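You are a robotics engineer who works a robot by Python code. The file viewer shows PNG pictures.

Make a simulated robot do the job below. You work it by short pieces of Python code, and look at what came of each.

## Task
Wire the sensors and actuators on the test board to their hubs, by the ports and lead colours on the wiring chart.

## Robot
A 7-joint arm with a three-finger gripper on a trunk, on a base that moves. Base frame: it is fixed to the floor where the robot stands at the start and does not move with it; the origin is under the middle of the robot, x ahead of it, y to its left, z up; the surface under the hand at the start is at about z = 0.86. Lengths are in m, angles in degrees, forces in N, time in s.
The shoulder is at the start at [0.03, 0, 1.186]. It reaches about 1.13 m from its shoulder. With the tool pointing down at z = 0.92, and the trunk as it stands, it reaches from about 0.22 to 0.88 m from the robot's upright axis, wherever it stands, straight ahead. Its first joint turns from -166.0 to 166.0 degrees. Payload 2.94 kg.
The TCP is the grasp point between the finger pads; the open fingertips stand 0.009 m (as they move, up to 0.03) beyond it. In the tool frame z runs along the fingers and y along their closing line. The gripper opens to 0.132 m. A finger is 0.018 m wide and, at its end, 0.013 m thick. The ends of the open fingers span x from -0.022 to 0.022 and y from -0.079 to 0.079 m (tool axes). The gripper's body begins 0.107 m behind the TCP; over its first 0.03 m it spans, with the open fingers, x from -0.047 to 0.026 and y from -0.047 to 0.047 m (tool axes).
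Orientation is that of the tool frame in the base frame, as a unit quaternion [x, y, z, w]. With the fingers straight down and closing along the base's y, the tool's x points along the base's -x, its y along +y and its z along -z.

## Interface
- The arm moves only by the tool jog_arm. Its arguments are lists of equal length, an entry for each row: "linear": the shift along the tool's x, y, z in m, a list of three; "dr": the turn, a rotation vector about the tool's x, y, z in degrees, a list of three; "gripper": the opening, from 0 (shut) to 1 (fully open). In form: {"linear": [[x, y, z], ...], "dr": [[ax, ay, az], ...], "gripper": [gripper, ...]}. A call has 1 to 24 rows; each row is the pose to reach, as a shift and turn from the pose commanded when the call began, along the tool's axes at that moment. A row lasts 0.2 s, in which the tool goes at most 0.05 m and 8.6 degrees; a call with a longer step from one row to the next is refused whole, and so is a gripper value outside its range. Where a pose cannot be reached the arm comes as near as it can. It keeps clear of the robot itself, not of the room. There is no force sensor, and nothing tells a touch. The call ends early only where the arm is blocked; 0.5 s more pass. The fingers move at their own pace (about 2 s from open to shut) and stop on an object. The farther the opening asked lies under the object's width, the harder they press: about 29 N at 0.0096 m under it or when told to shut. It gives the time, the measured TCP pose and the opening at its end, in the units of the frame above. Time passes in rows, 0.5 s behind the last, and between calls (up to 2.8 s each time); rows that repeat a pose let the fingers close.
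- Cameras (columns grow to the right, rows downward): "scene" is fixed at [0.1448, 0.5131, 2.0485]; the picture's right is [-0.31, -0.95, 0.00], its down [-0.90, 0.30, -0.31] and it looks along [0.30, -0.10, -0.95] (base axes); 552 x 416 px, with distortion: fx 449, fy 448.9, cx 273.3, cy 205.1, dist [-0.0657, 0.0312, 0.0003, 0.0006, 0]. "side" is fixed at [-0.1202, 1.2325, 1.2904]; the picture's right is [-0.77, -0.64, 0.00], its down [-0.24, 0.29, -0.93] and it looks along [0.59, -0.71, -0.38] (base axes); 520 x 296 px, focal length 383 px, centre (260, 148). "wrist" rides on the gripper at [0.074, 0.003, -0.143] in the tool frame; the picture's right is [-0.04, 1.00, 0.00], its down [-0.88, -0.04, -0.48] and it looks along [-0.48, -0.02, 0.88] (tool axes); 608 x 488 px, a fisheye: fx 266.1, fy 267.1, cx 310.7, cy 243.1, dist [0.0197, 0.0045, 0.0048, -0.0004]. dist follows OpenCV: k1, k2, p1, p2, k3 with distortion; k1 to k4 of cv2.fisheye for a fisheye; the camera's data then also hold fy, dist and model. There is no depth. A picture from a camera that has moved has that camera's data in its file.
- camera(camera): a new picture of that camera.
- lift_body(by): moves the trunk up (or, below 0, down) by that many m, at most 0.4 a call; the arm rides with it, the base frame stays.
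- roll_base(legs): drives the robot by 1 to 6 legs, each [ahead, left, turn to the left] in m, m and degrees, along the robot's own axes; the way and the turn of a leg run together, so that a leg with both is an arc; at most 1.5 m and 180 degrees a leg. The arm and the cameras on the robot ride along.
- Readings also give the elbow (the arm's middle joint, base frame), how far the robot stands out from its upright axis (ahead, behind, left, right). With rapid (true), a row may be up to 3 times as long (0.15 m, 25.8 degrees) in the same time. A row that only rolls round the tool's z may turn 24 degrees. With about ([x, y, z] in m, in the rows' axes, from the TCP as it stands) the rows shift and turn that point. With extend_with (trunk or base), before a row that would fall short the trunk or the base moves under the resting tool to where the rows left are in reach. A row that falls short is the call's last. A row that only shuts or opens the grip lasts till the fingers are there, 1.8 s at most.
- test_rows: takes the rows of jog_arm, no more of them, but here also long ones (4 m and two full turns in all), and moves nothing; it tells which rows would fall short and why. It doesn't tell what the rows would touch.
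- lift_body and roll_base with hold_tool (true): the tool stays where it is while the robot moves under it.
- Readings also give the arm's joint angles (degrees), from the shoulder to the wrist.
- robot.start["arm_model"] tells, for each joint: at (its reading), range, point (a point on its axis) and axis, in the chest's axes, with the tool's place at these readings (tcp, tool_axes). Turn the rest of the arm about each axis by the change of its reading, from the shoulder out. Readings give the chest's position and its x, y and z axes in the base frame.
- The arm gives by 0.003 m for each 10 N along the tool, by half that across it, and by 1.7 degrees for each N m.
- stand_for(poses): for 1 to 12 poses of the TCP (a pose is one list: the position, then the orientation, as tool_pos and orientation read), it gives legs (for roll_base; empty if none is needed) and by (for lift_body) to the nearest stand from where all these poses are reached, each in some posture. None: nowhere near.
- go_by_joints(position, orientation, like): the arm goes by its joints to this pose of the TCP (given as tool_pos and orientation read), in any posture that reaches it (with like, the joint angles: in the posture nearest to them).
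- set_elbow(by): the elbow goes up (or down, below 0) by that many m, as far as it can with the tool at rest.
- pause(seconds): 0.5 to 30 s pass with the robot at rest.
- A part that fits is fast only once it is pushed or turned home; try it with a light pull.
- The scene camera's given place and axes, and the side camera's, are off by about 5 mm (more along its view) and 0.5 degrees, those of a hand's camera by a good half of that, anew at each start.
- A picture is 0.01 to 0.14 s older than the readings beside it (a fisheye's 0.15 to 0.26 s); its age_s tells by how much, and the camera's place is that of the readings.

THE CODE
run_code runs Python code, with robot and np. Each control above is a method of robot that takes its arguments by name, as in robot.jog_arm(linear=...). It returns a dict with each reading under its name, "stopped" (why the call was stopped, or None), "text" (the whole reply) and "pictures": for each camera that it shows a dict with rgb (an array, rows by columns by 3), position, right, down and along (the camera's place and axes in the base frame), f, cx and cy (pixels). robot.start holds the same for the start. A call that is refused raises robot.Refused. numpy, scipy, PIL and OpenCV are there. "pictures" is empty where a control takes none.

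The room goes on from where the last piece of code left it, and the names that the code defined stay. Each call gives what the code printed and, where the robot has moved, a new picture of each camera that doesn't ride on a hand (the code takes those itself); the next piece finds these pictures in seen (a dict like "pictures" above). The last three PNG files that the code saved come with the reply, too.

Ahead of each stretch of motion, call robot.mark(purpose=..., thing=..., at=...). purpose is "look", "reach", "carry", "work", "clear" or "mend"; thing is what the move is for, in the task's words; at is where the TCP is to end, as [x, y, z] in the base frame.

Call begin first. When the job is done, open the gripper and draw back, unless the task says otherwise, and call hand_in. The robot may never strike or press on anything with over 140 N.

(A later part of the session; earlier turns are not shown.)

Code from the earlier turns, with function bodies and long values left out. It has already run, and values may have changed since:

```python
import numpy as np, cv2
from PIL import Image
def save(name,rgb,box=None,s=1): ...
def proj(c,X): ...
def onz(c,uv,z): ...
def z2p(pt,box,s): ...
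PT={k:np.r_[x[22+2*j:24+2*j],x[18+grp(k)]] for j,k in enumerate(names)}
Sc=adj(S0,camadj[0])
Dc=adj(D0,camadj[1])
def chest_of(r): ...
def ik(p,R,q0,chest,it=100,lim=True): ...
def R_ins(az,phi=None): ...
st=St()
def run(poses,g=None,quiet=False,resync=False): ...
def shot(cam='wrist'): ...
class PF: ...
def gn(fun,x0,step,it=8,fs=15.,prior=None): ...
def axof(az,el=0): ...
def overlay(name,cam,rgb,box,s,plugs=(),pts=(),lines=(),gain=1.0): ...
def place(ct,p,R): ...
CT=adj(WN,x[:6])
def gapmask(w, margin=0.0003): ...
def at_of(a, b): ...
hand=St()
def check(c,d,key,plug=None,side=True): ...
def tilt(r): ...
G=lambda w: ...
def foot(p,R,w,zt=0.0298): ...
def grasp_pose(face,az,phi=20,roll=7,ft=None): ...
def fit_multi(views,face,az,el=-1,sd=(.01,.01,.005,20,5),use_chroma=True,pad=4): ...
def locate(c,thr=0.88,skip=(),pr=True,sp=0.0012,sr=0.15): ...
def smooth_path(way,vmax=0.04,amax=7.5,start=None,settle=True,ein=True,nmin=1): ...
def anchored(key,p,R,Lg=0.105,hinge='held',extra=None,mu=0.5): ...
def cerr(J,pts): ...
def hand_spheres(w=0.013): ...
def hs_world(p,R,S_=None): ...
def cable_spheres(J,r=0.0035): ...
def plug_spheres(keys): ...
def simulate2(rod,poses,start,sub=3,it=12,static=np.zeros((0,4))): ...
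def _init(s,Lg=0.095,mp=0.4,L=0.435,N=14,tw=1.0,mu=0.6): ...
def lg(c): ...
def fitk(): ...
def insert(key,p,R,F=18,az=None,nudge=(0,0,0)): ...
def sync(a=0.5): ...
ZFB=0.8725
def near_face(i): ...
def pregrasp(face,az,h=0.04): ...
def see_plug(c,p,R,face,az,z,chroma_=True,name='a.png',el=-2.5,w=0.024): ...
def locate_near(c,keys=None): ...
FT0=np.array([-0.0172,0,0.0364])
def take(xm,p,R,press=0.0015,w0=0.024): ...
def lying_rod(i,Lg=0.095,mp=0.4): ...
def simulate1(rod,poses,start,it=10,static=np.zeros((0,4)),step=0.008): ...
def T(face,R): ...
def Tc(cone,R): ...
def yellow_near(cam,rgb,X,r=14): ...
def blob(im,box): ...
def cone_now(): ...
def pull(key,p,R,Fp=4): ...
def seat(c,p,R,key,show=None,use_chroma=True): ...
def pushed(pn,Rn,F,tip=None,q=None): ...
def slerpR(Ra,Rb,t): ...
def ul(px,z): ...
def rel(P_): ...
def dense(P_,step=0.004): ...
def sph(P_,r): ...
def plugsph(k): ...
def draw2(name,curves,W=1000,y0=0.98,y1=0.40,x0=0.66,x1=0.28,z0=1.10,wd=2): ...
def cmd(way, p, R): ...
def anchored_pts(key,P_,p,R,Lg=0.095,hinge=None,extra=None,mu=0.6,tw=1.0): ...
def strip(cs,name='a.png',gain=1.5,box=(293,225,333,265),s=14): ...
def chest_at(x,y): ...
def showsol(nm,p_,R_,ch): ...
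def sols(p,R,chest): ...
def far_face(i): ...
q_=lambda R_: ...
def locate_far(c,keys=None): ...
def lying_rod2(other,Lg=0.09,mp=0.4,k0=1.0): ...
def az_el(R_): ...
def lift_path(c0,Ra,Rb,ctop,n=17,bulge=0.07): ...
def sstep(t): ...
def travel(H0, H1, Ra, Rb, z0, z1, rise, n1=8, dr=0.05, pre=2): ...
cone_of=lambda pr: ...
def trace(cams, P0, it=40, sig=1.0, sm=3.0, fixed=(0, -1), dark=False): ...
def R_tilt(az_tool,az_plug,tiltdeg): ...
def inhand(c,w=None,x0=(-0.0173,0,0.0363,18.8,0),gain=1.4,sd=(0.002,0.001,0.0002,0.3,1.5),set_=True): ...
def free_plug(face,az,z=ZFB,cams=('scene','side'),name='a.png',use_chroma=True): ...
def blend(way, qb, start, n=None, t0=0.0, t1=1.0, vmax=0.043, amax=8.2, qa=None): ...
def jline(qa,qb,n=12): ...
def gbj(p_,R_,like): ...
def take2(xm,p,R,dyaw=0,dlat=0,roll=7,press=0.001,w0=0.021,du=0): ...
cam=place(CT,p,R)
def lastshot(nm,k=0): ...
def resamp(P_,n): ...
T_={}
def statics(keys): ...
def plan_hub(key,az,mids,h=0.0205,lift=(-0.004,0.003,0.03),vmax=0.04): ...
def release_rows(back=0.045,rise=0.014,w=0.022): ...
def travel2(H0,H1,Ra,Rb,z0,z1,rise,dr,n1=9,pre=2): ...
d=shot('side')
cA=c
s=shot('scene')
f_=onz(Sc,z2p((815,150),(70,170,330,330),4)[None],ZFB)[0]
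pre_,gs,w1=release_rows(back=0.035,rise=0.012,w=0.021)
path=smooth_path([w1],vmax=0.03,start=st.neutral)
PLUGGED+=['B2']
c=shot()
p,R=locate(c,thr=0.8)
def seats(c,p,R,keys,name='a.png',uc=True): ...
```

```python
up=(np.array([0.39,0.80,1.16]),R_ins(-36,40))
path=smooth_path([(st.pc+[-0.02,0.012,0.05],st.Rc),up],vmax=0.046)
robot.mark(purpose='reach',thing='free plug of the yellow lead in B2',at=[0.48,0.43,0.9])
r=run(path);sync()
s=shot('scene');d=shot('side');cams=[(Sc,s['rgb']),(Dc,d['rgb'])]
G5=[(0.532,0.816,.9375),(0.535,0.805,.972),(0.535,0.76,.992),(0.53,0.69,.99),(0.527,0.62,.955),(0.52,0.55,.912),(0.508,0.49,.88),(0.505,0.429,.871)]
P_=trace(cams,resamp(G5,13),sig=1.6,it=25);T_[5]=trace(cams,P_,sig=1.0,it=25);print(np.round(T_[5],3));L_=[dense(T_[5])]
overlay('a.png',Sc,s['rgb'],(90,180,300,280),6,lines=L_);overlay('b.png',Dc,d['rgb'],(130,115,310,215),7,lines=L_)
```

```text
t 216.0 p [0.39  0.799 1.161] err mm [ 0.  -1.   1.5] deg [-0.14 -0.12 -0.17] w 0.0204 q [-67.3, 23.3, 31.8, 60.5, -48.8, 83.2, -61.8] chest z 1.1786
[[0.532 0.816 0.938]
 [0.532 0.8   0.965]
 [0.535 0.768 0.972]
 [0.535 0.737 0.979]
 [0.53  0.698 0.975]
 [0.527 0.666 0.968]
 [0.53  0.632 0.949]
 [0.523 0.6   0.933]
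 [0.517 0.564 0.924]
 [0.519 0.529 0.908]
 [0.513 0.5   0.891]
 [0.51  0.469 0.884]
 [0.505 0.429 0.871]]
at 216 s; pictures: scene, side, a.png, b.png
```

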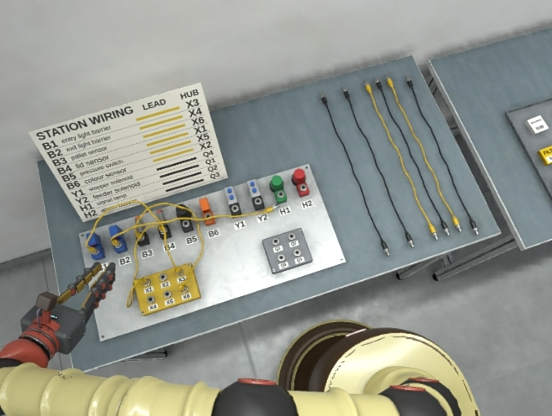

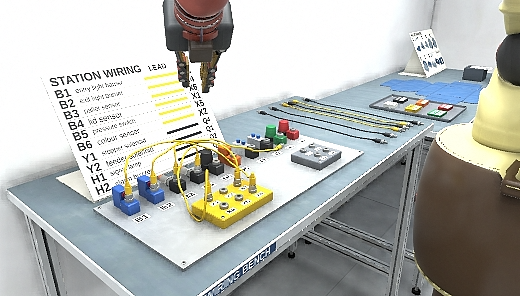

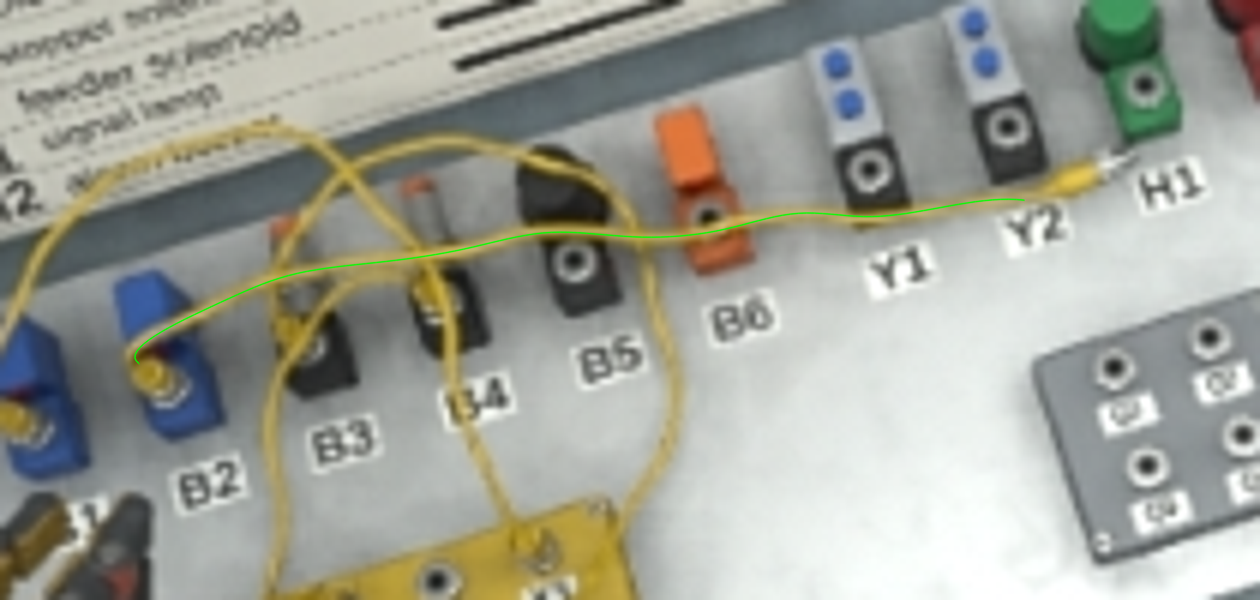

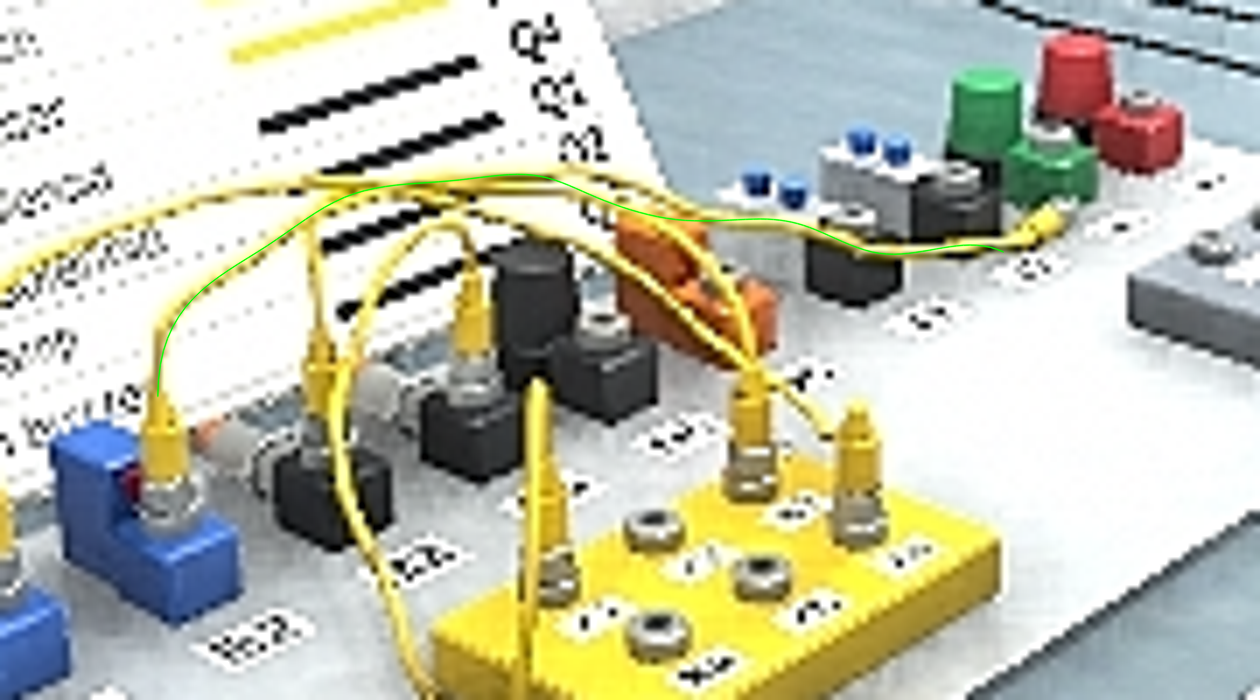

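```python
Rg=grasp_pose(np.zeros(3),90)[1]
def tip_pose(tip,R_): return (np.array(tip,float)-R_@np.array([0,0,0.0298]),R_)
pre=tip_pose((0.511,0.532,0.955),Rg)[0];qb,e=ik(pre,Rg,[-33,17,42,80,-27,48,146],chest_of(st.r));print(qb.round(),e);J=jline(np.array(st.r['joint angles']),qb);print(J)
assert (J[:-3,2]>1.0).all()
r=gbj(pre,Rg,qb)
c=shot();p,R=locate(c);cam=place(CT,p,R)
overlay('a.png',cam,c['rgb'],(200,100,420,340),5,lines=[dense(T_[5])]+foot(*tip_pose((0.516,0.532,0.907),Rg),0.0205))
```

```text
[-34.  21.  36.  74. -24.  57. 140.] 8.62848910795994e-08
[[  0.406   0.784   1.145 -36.128  39.712]
 [  0.423   0.762   1.124 -38.982  42.453]
 [  0.438   0.74    1.104 -41.927  45.195]
 [  0.452   0.717   1.085 -44.958  47.932]
 [  0.464   0.693   1.066 -48.07   50.656]
 [  0.475   0.67    1.048 -51.258  53.362]
 [  0.484   0.647   1.03  -54.516  56.042]
 [  0.491   0.623   1.014 -57.836  58.692]
 [  0.498   0.6     0.998 -61.207  61.303]
 [  0.503   0.577   0.983 -64.619  63.872]
 [  0.507   0.554   0.968 -68.053  66.392]
 [  0.511   0.532   0.955 -71.488  68.858]]
Traceback (most recent call last):
  File "code146", line 4, in <module>
    assert (J[:-3,2]>1.0).all()
           ~~~~~~~~~~~~~~~~~~^^
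AssertionError
at 216 s; pictures: none, as the robot has not moved
```

```python
r=gbj(pre,Rg,qb)
c=shot();p,R=locate(c);cam=place(CT,p,R)
overlay('a.png',cam,c['rgb'],(200,100,420,340),5,lines=[dense(T_[5])]+foot(*tip_pose((0.516,0.532,0.907),Rg),0.0205))
```

```text
t 221.0 err [-0.7 -1.7  0.3] [-0.01  0.2   0.21] [-34.0, 14.6, 53.3, 62.0, -23.9, 58.2, 139.3] None
  locate ['B5', 'H1', 'H2', 'Q1', 'Q3', 'Q4'] d mm [ 1.4  3.6 -0.4] deg [ 0.12 -0.04 -0.11] max res px 0.12 | true-cmd [0.9 2.3 0.1] [0.08 0.12 0.01]
at 221 s; pictures: scene, side, a.png
```

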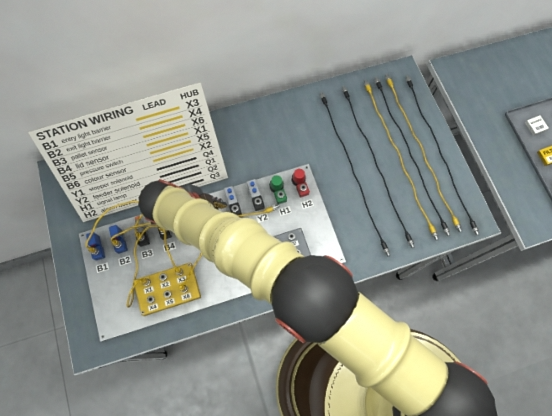

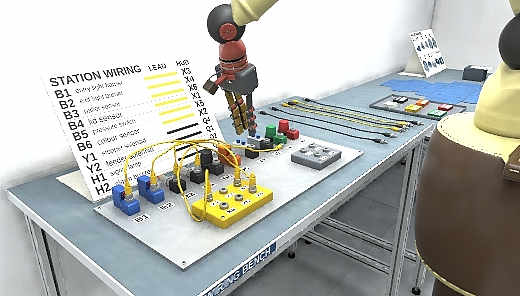

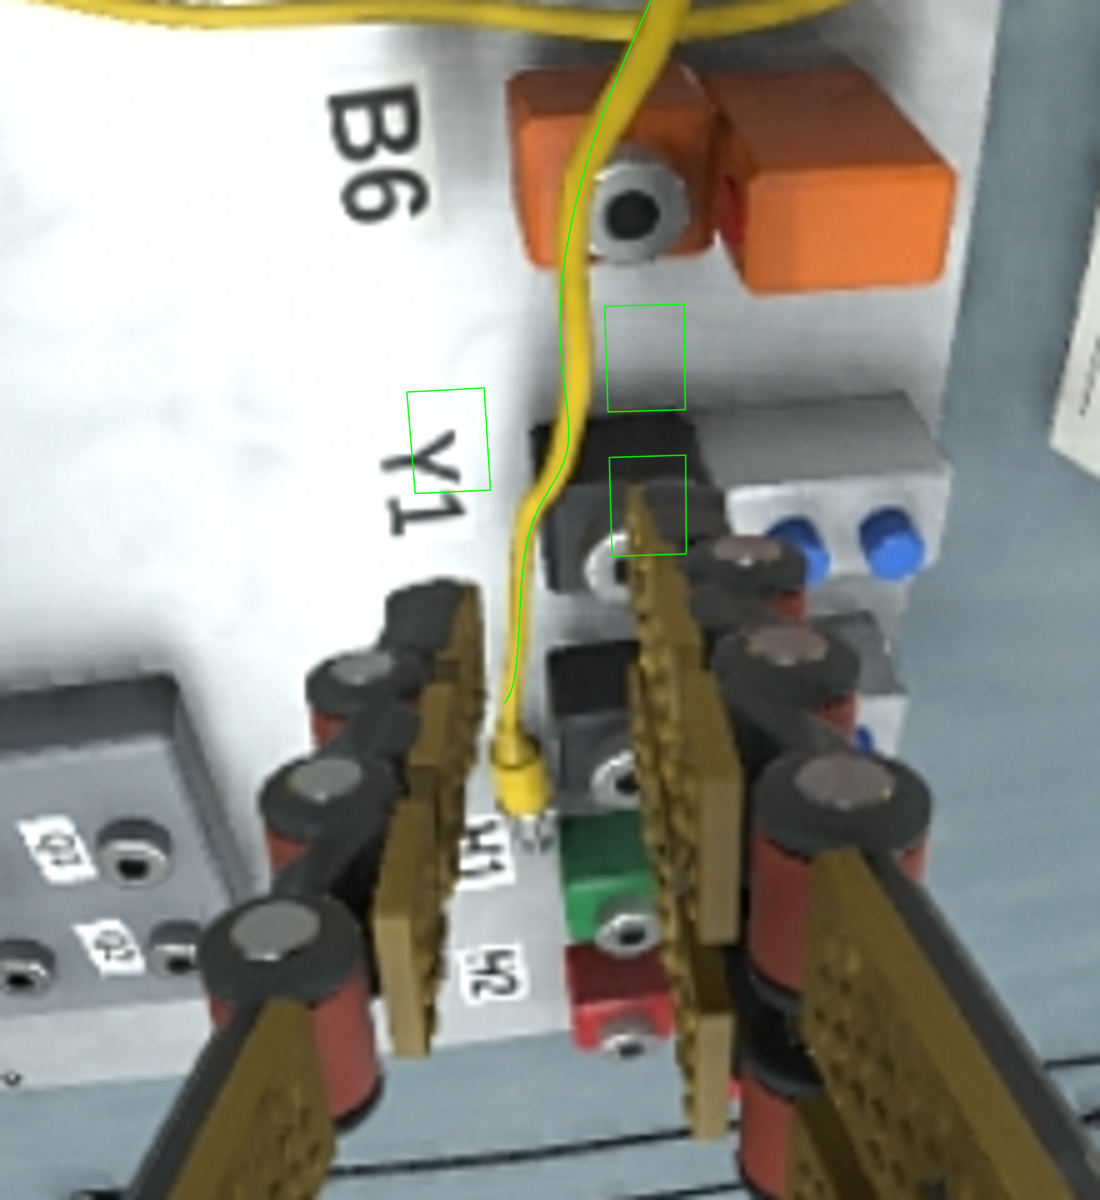

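```python
way=[tip_pose((0.5175,0.531,0.925),Rg),tip_pose((0.519,0.531,0.905),Rg),tip_pose((0.495,0.529,0.900),Rg),tip_pose((0.468,0.51,0.887),Rg),tip_pose((0.466,0.466,0.8745),Rg)]
path=smooth_path(cmd(way,p,R),vmax=0.016);print(len(path))
robot.mark(purpose='mend',thing='free plug of the yellow lead in B2, away from the blocks',at=way[-1][0].tolist())
r=run(path);sync()
c=shot();p,R=locate(c);s=shot('scene');d=shot('side');save('a.png',c['rgb'],box=(220,130,400,330),s=6);save('b.png',d['rgb'],box=(230,110,320,180),s=12)
```

```text
13
t 223.9 p [0.462 0.473 0.903] err mm [-0.1 -1.   0.8] deg [-0.08 -0.02  0.11] w 0.0208 q [-31.1, 9.8, 62.3, 70.6, -29.7, 45.8, 144.7] chest z 1.2082
  locate ['B6', 'Q3', 'Q4', 'Y1', 'Y2'] d mm [ 0.8  4.3 -0.5] deg [ 0.05 -0.02  0.07] max res px 0.23 | true-cmd [-0.1  3.3 -0.1] [ 0.02 -0.04  0.15]
at 225 s; pictures: scene, side, a.png, b.png
```

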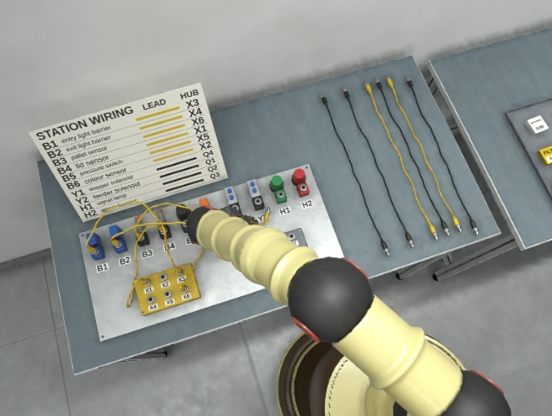

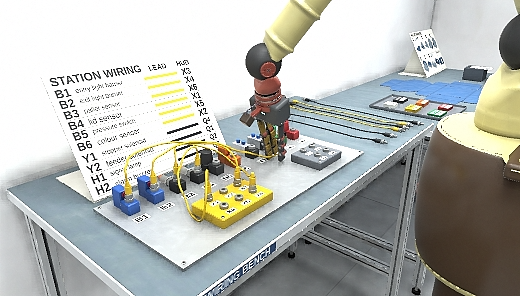

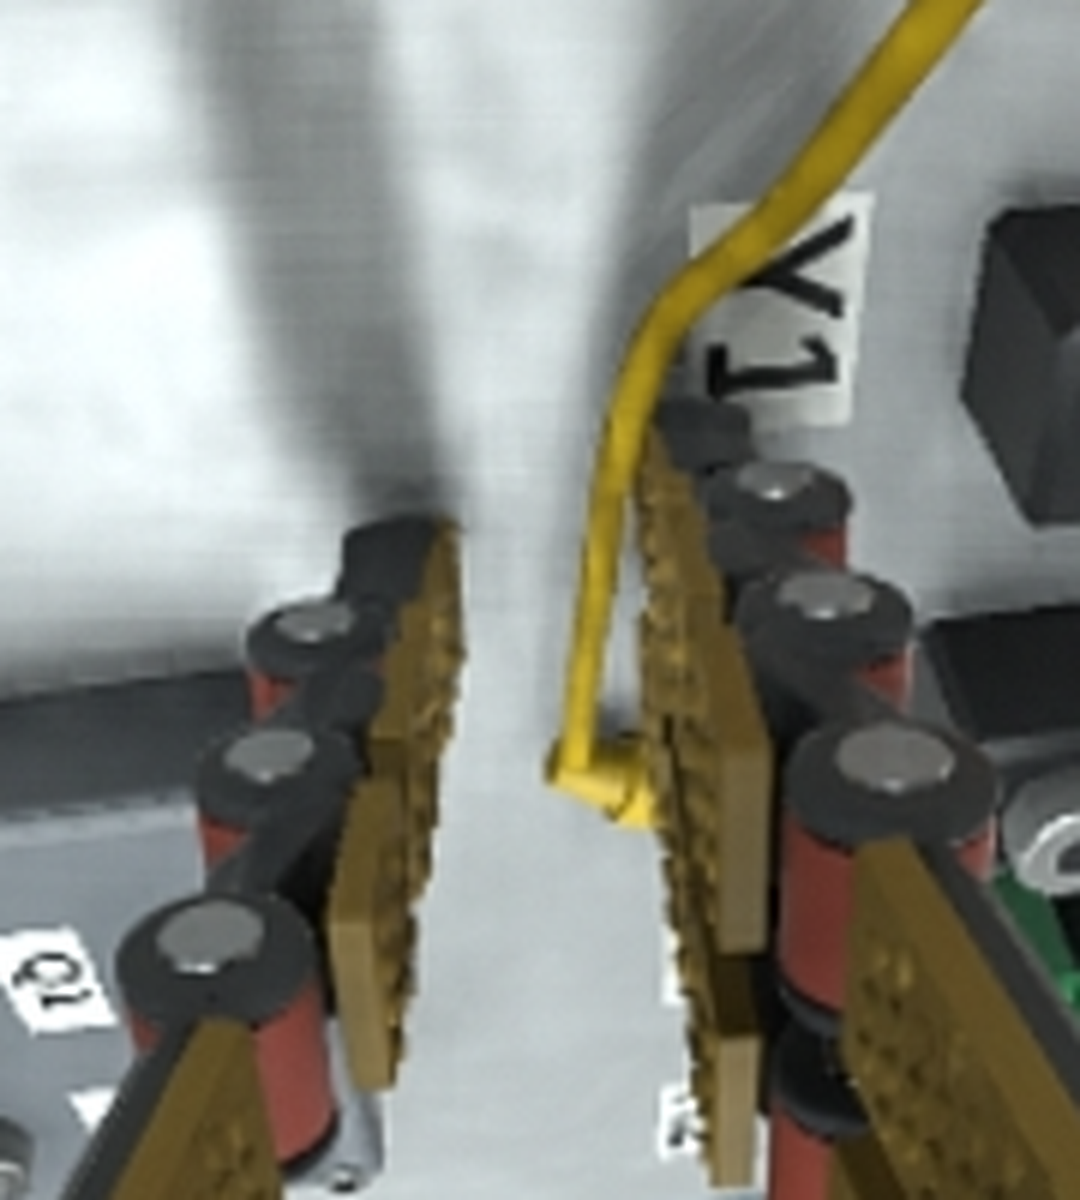

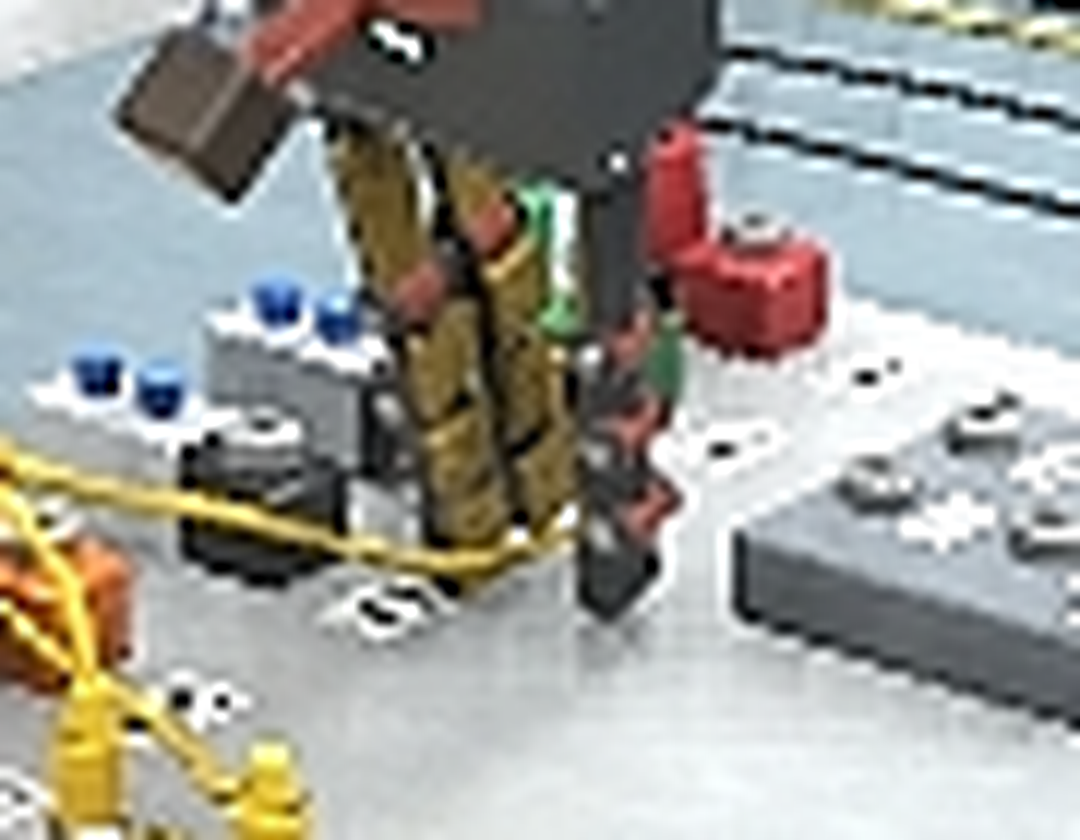

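```python
c=shot();s=shot('scene');cam=place(CT,p,R)
Xc=onz(cam,z2p((555,762),(220,130,400,330),6)[None],.871)[0];print('cone end',Xc)
Image.fromarray(np.hstack([overlay(None,Sc,s['rgb'],(245,195,295,240),14),overlay(None,cam,c['rgb'],(290,235,340,280),14)])).save('b.png')
x,e=fit_multi([(Sc,s['rgb'])],np.r_[(Xc-0.0375*axof(145))[:2],ZFB],145,-2.5,sd=(.01,.01,1e-5,30,1e-2));print(x,e)
Image.fromarray(np.hstack([overlay(None,cm,im,bx,14,[(x[:3],axof(*x[3:]))],lines=foot(*grasp_pose(x[:3],x[3]),0.0205)) for cm,im,bx in[(Sc,s['rgb'],(245,195,295,240)),(cam,c['rgb'],(290,235,340,280))]])).save('a.png')
```

```text
cone end [0.465 0.427 0.871]
[  0.496   0.411   0.873 140.609  -2.5  ] 9.252706254501089
at 225 s; pictures: b.png, a.png
```

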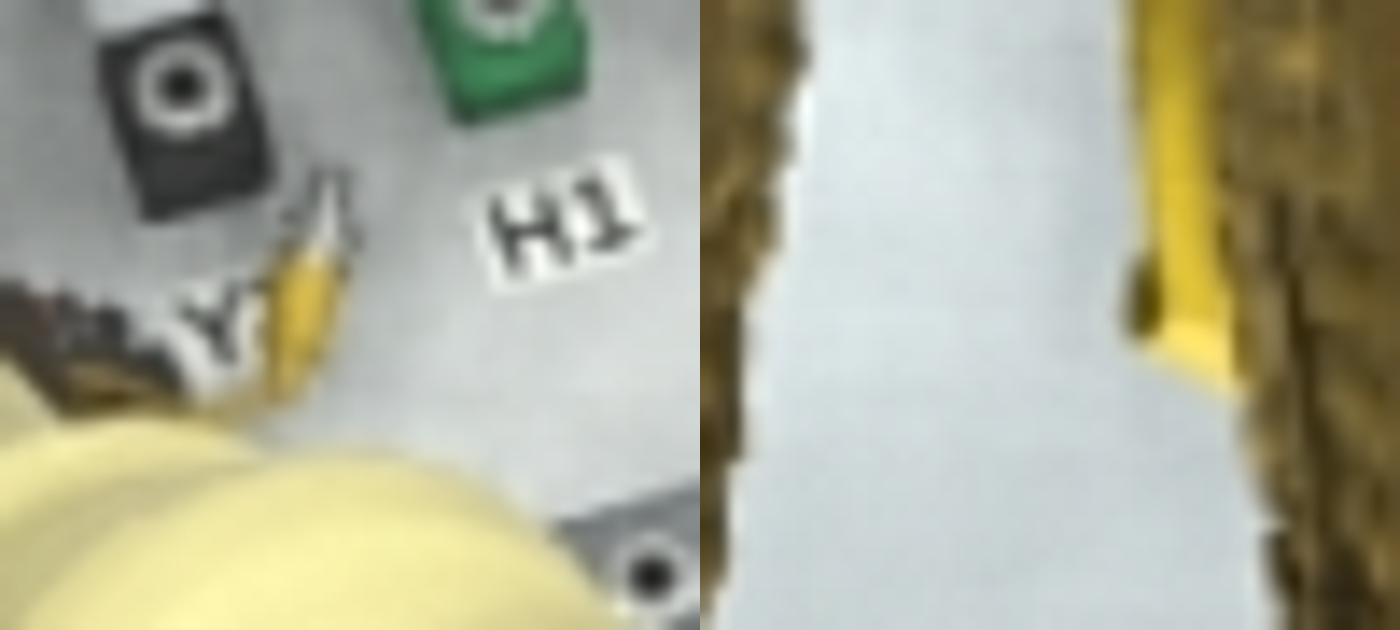

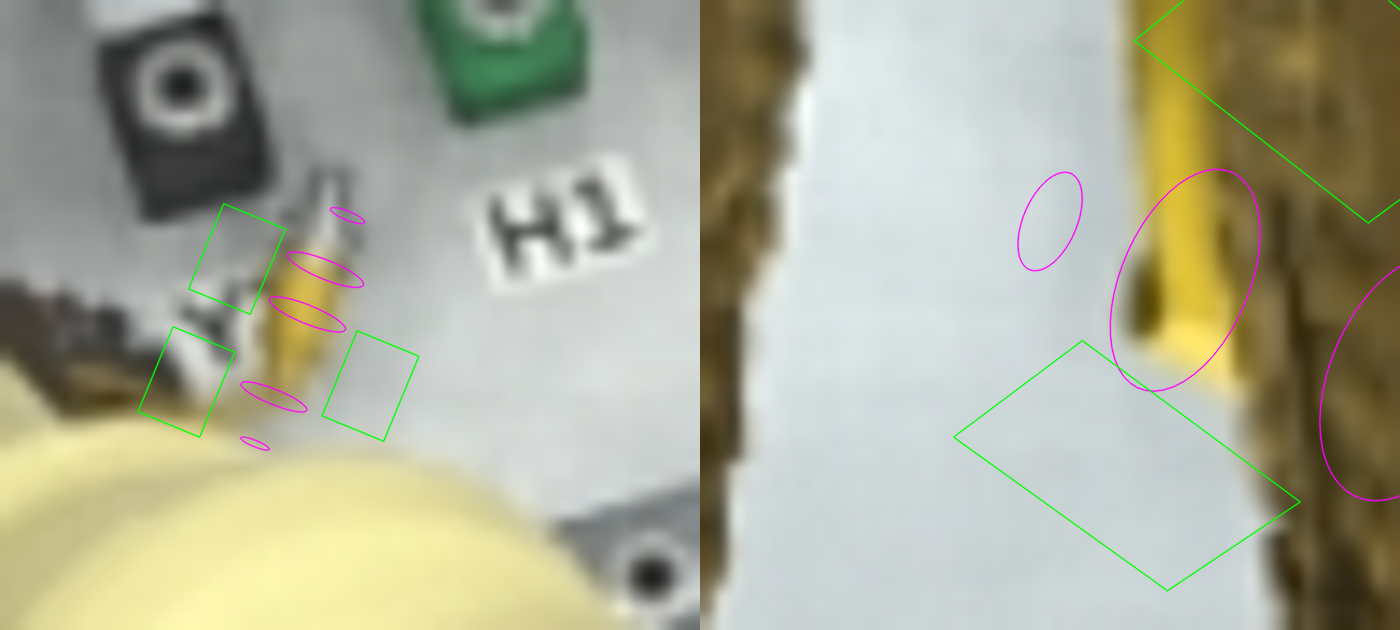

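```python
R6=grasp_pose(np.zeros(3),92,phi=6,roll=1)[1]
way=[tip_pose((0.467,0.462,0.869),R6),tip_pose((0.469,0.428,0.8685),R6)]
path=smooth_path(cmd(way,p,R),vmax=0.009);print(len(path));t0=tilt(st.r)[0]
r=run(path);print((tilt(r)[0]-t0)*1e3);sync()
c=shot();p,R=locate(c);s=shot('scene');d=shot('side');save('a.png',c['rgb'],box=(240,150,380,320),s=7);save('b.png',d['rgb'],box=(240,115,330,175),s=12)
```

```text
9
t 227.6 p [0.469 0.429 0.899] err mm [0.2 1.5 0.6] deg [ 0.02  0.04 -0.19] w 0.0202 q [-19.1, 7.8, 60.1, 75.6, -9.9, 37.6, 115.3] chest z 1.2081
[ 0.1 -0.8]
  locate ['Q1', 'Q3', 'Q4', 'Y1', 'Y2'] d mm [ 1.3  2.7 -0.4] deg [ 0.   -0.09  0.09] max res px 0.16 | true-cmd [1.  2.5 0.4] [-0.05 -0.05  0.08]
at 228 s; pictures: scene, side, a.png, b.png
```

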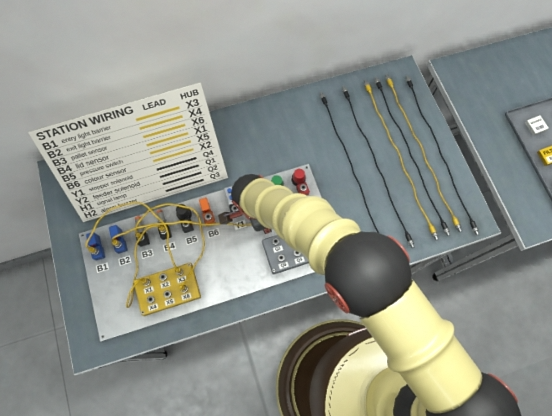

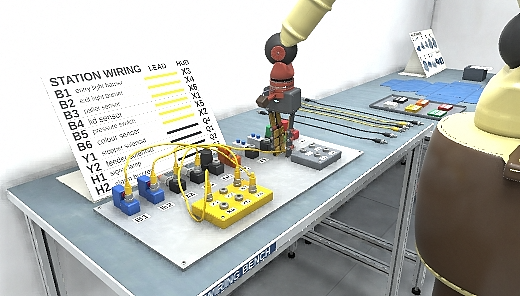

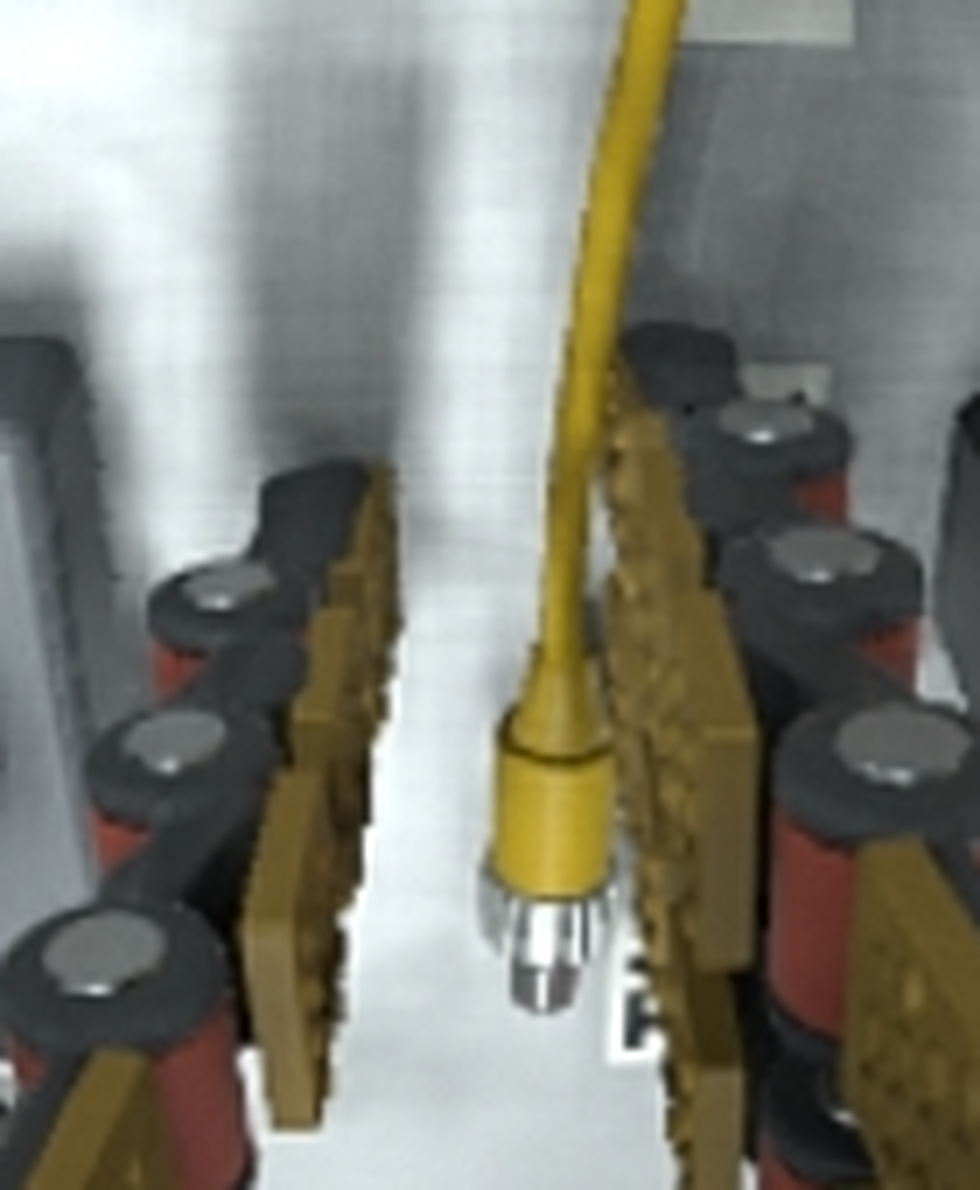

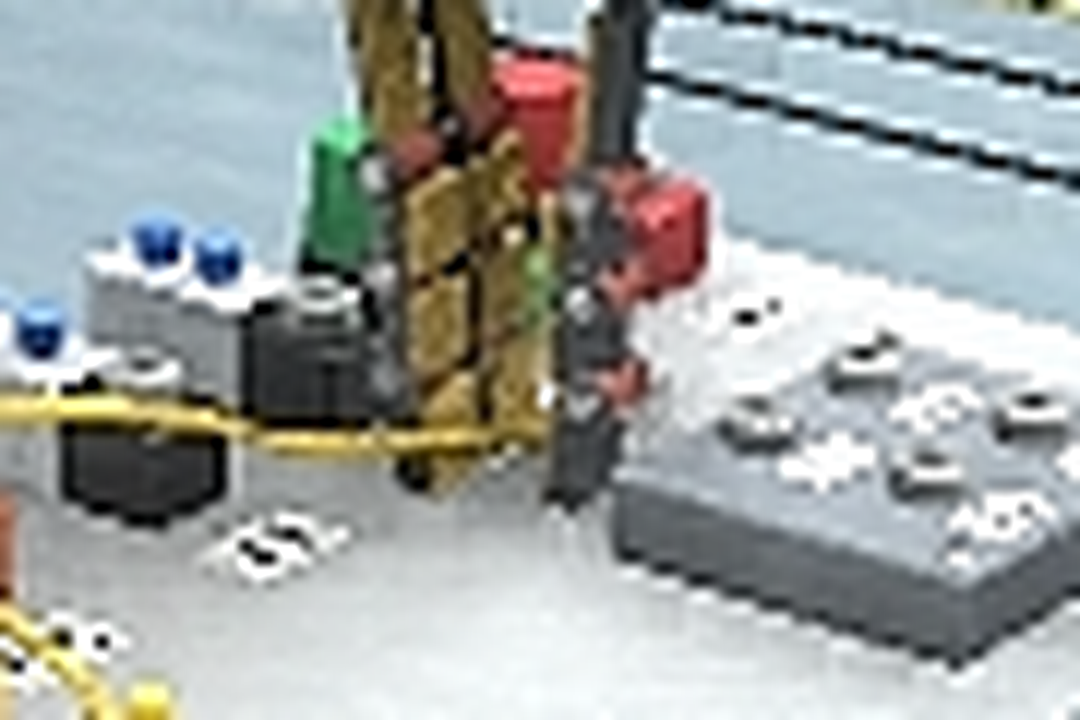

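```python
c1=c;c=shot();cam=place(CT,p,R)
def fit_between(c,p,R,face,az,z=ZFB,el=-2.5,w=None):
    w=st.r['width'] if w is None else w;cam=place(CT,p,R);x=np.r_[face[:2],az]
    for k in range(3):
        pf=PF(cam,c['rgb'],np.r_[x[:2],z],axof(x[2],el),maskf=gapmask(w),pad=3,umax=0.037)
        x,e=gn(lambda x:pf.resid(np.r_[x[:2],z],axof(x[2],el)),x,[3e-4,3e-4,1.])
    x=np.r_[x[:2],z,x[2],el];print('plug',np.round(x,4),round(e,1));return x
f_=onz(cam,z2p((545,915),(240,150,380,320),7)[None],ZFB)[0]
np.set_printoptions(suppress=True,precision=4)
xa=fit_between(c1,p,R,f_,86);xm=fit_between(c,p,R,xa[:3],xa[3])
Image.fromarray(np.hstack([overlay(None,cam,c_['rgb'],(285,225,350,305),10,[(x[:3],axof(*x[3:]))]) for c_,x in((c1,xa),(c,xm))])).save('a.png');print(p+0.0298*R[:,2])
```

```text
plug [ 0.4752  0.3773  0.8725 88.245  -2.5   ] 24.9
plug [ 0.4752  0.3773  0.8725 88.245  -2.5   ] 25.3
[0.4702 0.4279 0.8693]
at 228 s; pictures: a.png
```

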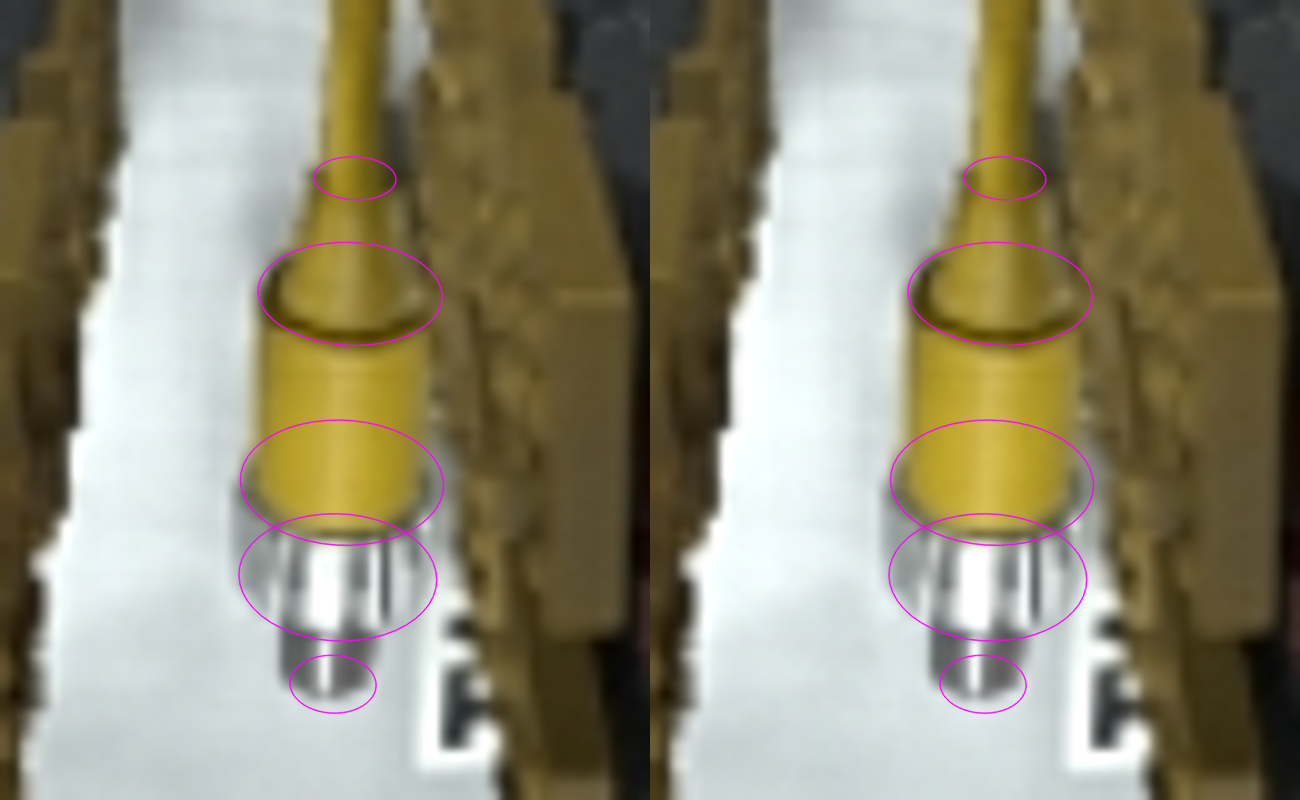

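```python
pg,Rg=grasp_pose(xm[:3]+[-0.0015,0.0005,0],xm[3]);pg=pg+[0,0,0.0008]
Rm=slerpR(R,Rg,0.75);mid=tip_pose((0.4725,0.414,0.8725),Rm)
path=smooth_path(cmd([mid,(pg,Rg)],p,R),vmax=0.009);print(len(path))
robot.mark(purpose='reach',thing='free plug of the yellow lead in B2',at=pg.tolist())
r=run(path)
c=shot();p,R=locate(c);xm=fit_between(c,p,R,xm[:3],xm[3]);print('face in tool',R.T@(xm[:3]-p),FT0)
overlay('a.png',place(CT,p,R),c['rgb'],(280,190,345,280),10,[(xm[:3],axof(*xm[3:]))])
```

```text
7
t 229.3 p [0.4703 0.404  0.9003] err mm [ 0.1  0.  -0.8] deg [ 0.29 -0.25  0.16] w 0.0202 q [-23.8, 6.9, 63.7, 73.8, -31.8, 42.4, 141.9] chest z 1.2086
  locate ['H1', 'Q1', 'Q3', 'Q4', 'Y1', 'Y2'] d mm [0.7 3.7 0.5] deg [-0.01 -0.1   0.03] max res px 0.17 | true-cmd [ 0.4  3.3 -0.5] [ 0.19 -0.32  0.22]
plug [  0.4764   0.3791   0.8725 100.4741  -2.5   ] 26.5
face in tool [-0.0166  0.003   0.0364] [-0.0172  0.      0.0364]
at 229 s; pictures: scene, side, a.png
```

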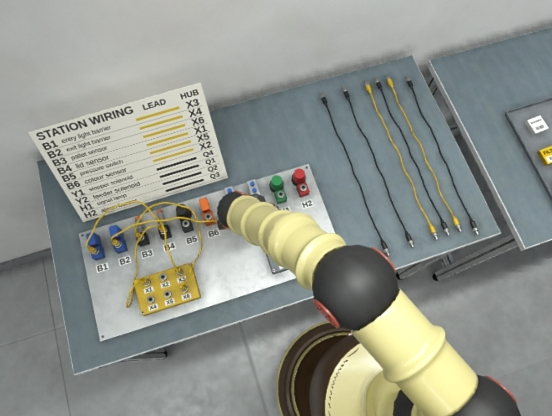

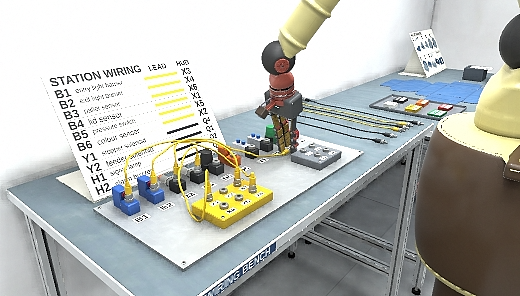

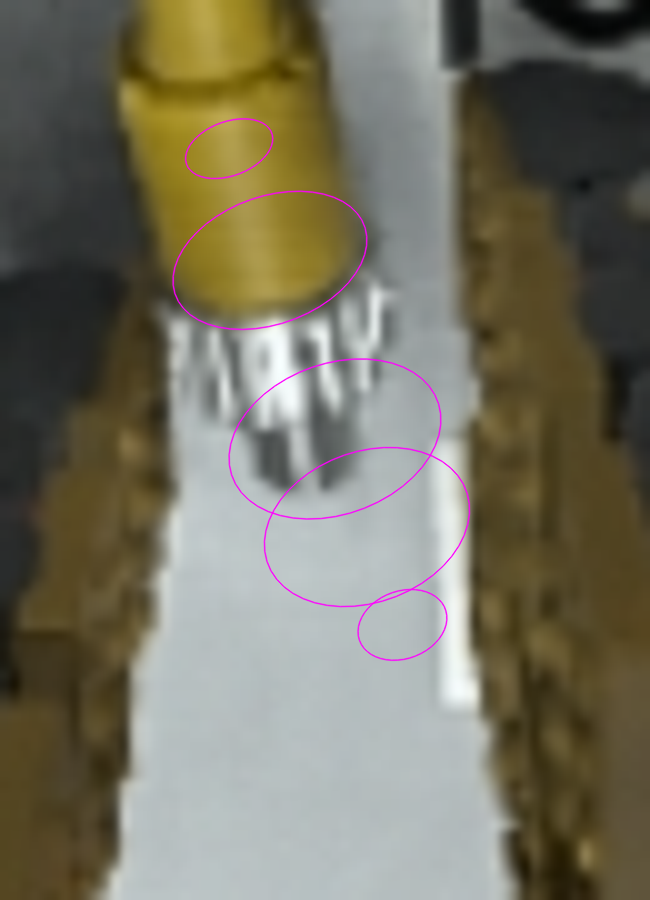

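```python
c=shot();cam=place(CT,p,R)
f_=onz(cam,z2p((290,375),(280,190,345,280),10)[None],ZFB)[0];print(f_)
xm=fit_between(c,p,R,f_,97);print('face in tool',R.T@(xm[:3]-p),FT0)
Image.fromarray(np.hstack([overlay(None,cam,c['rgb'],(275,150,345,260),9,[(xm[:3],axof(*xm[3:]))]),overlay(None,cam,c['rgb'],(275,150,345,260),9)])).save('a.png')
```

```text
[0.4719 0.3959 0.8725]
plug [ 0.4716  0.3984  0.8725 95.1913 -2.5   ] 25.0
face in tool [ 0.0012 -0.0023  0.0293] [-0.0172  0.      0.0364]
at 229 s; pictures: a.png
```

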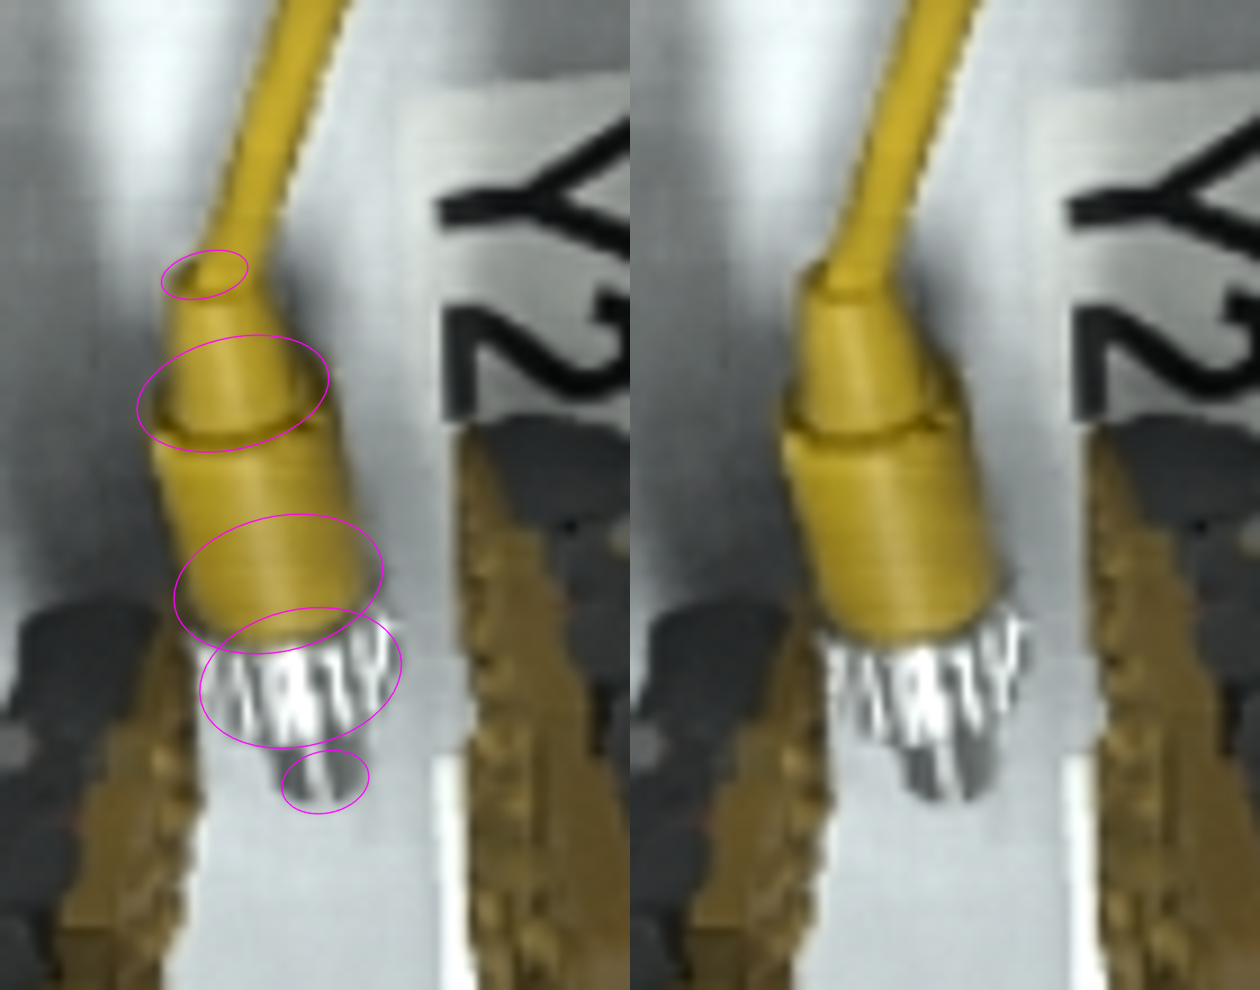

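```python
pg,Rg=grasp_pose(xm[:3],xm[3]);pg=pg+[0,0,0.0003]
mid=(p+[-0.003,0.003,0.002],slerpR(R,Rg,0.5))
path=smooth_path(cmd([mid,(pg+[0,-0.004,0.002],Rg),(pg,Rg)],p,R),vmax=0.008);print(len(path))
r=run(path)
c=shot();p,R=locate(c);xm=fit_between(c,p,R,xm[:3],xm[3]);print('face in tool',R.T@(xm[:3]-p),FT0);cam=place(CT,p,R)
Image.fromarray(np.hstack([overlay(None,cam,c['rgb'],(275,170,345,280),9,[(xm[:3],axof(*xm[3:]))]),overlay(None,cam,c['rgb'],(275,170,345,280),9)])).save('a.png')
```

```text
6
t 230.5 p [0.4655 0.4237 0.9016] err mm [0.4 0.4 0.2] deg [-0.16 -0.35 -0.04] w 0.0207 q [-26.3, 6.3, 64.0, 74.6, -33.6, 41.3, 139.5] chest z 1.2074
  locate ['Q1', 'Q3', 'Q4', 'Y1', 'Y2'] d mm [ 0.2  2.7 -1.1] deg [-0.02 -0.05  0.08] max res px 0.17 | true-cmd [-0.   1.6 -0.7] [-0.22 -0.34 -0.06]
plug [ 0.4717  0.3982  0.8725 93.8976 -2.5   ] 21.2
face in tool [-0.0156  0.0008  0.0362] [-0.0172  0.      0.0364]
at 231 s; pictures: scene, side, a.png
```

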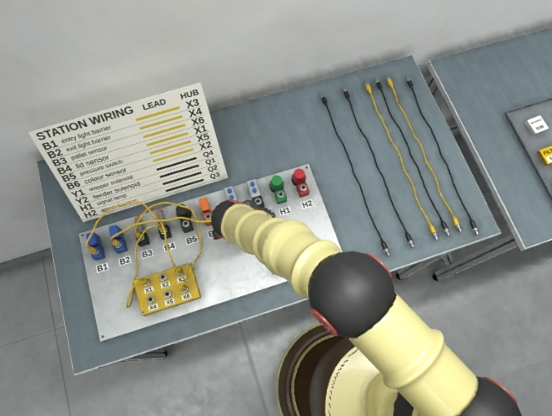

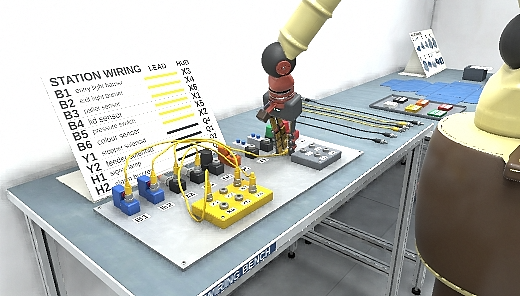

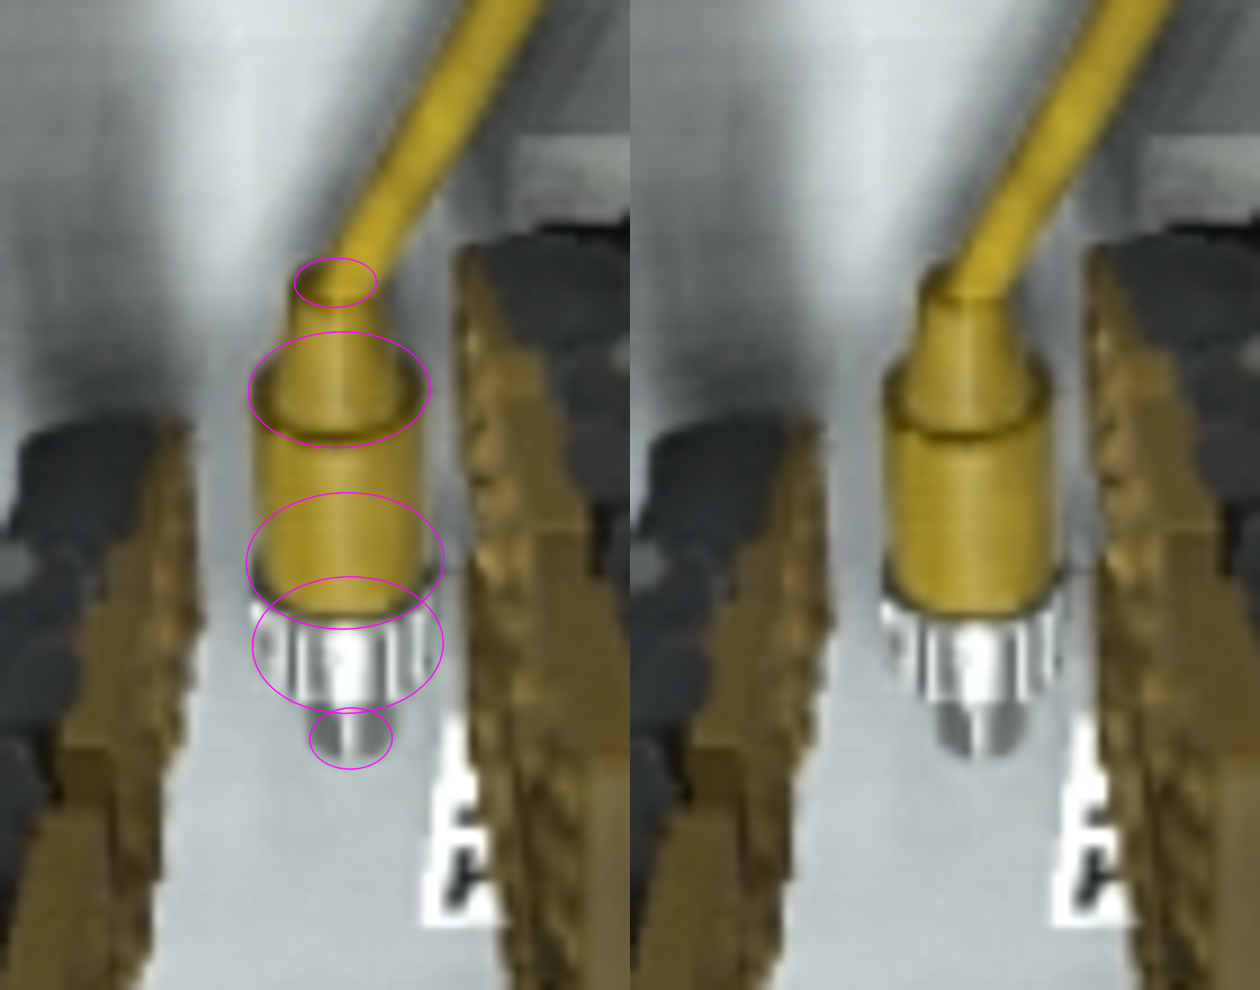

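```python
t=st.pc+axof(94)*0.0014+R[:,1]*0.0006-[0,0,0.0008]
r=run([(t,st.Rc),(t,st.Rc),(t,st.Rc)],g=[G(0.021),G(0.021),0]);c=shot();x=inhand(c,sd=(0.002,0.001,0.0005,0.7,1.5));p,R=locate(c)
s=shot('scene');d=shot('side');save('b.png',s['rgb'],box=(70,170,290,330),s=5);save('c.png',d['rgb'],box=(100,110,320,240),s=6)
```

```text
t 232.1 p [0.4673 0.4267 0.9005] err mm [ 1.7  1.9 -0.2] deg [ 0.14 -0.15  0.11] w 0.0127 q [-26.4, 6.5, 63.8, 74.4, -33.3, 41.1, 139.2] chest z 1.2073
in hand [-0.0186 -0.0012  0.0364 17.8494  2.3044] 23.8
  locate ['Q1', 'Q2', 'Q3', 'Q4', 'Y1', 'Y2'] d mm [ 0.3  3.5 -0.7] deg [-0.06 -0.15 -0.03] max res px 0.15 | true-cmd [ 1.6  4.  -0.4] [ 0.05 -0.37  0.07]
at 232 s; pictures: scene, side, a.png, b.png, c.png
```

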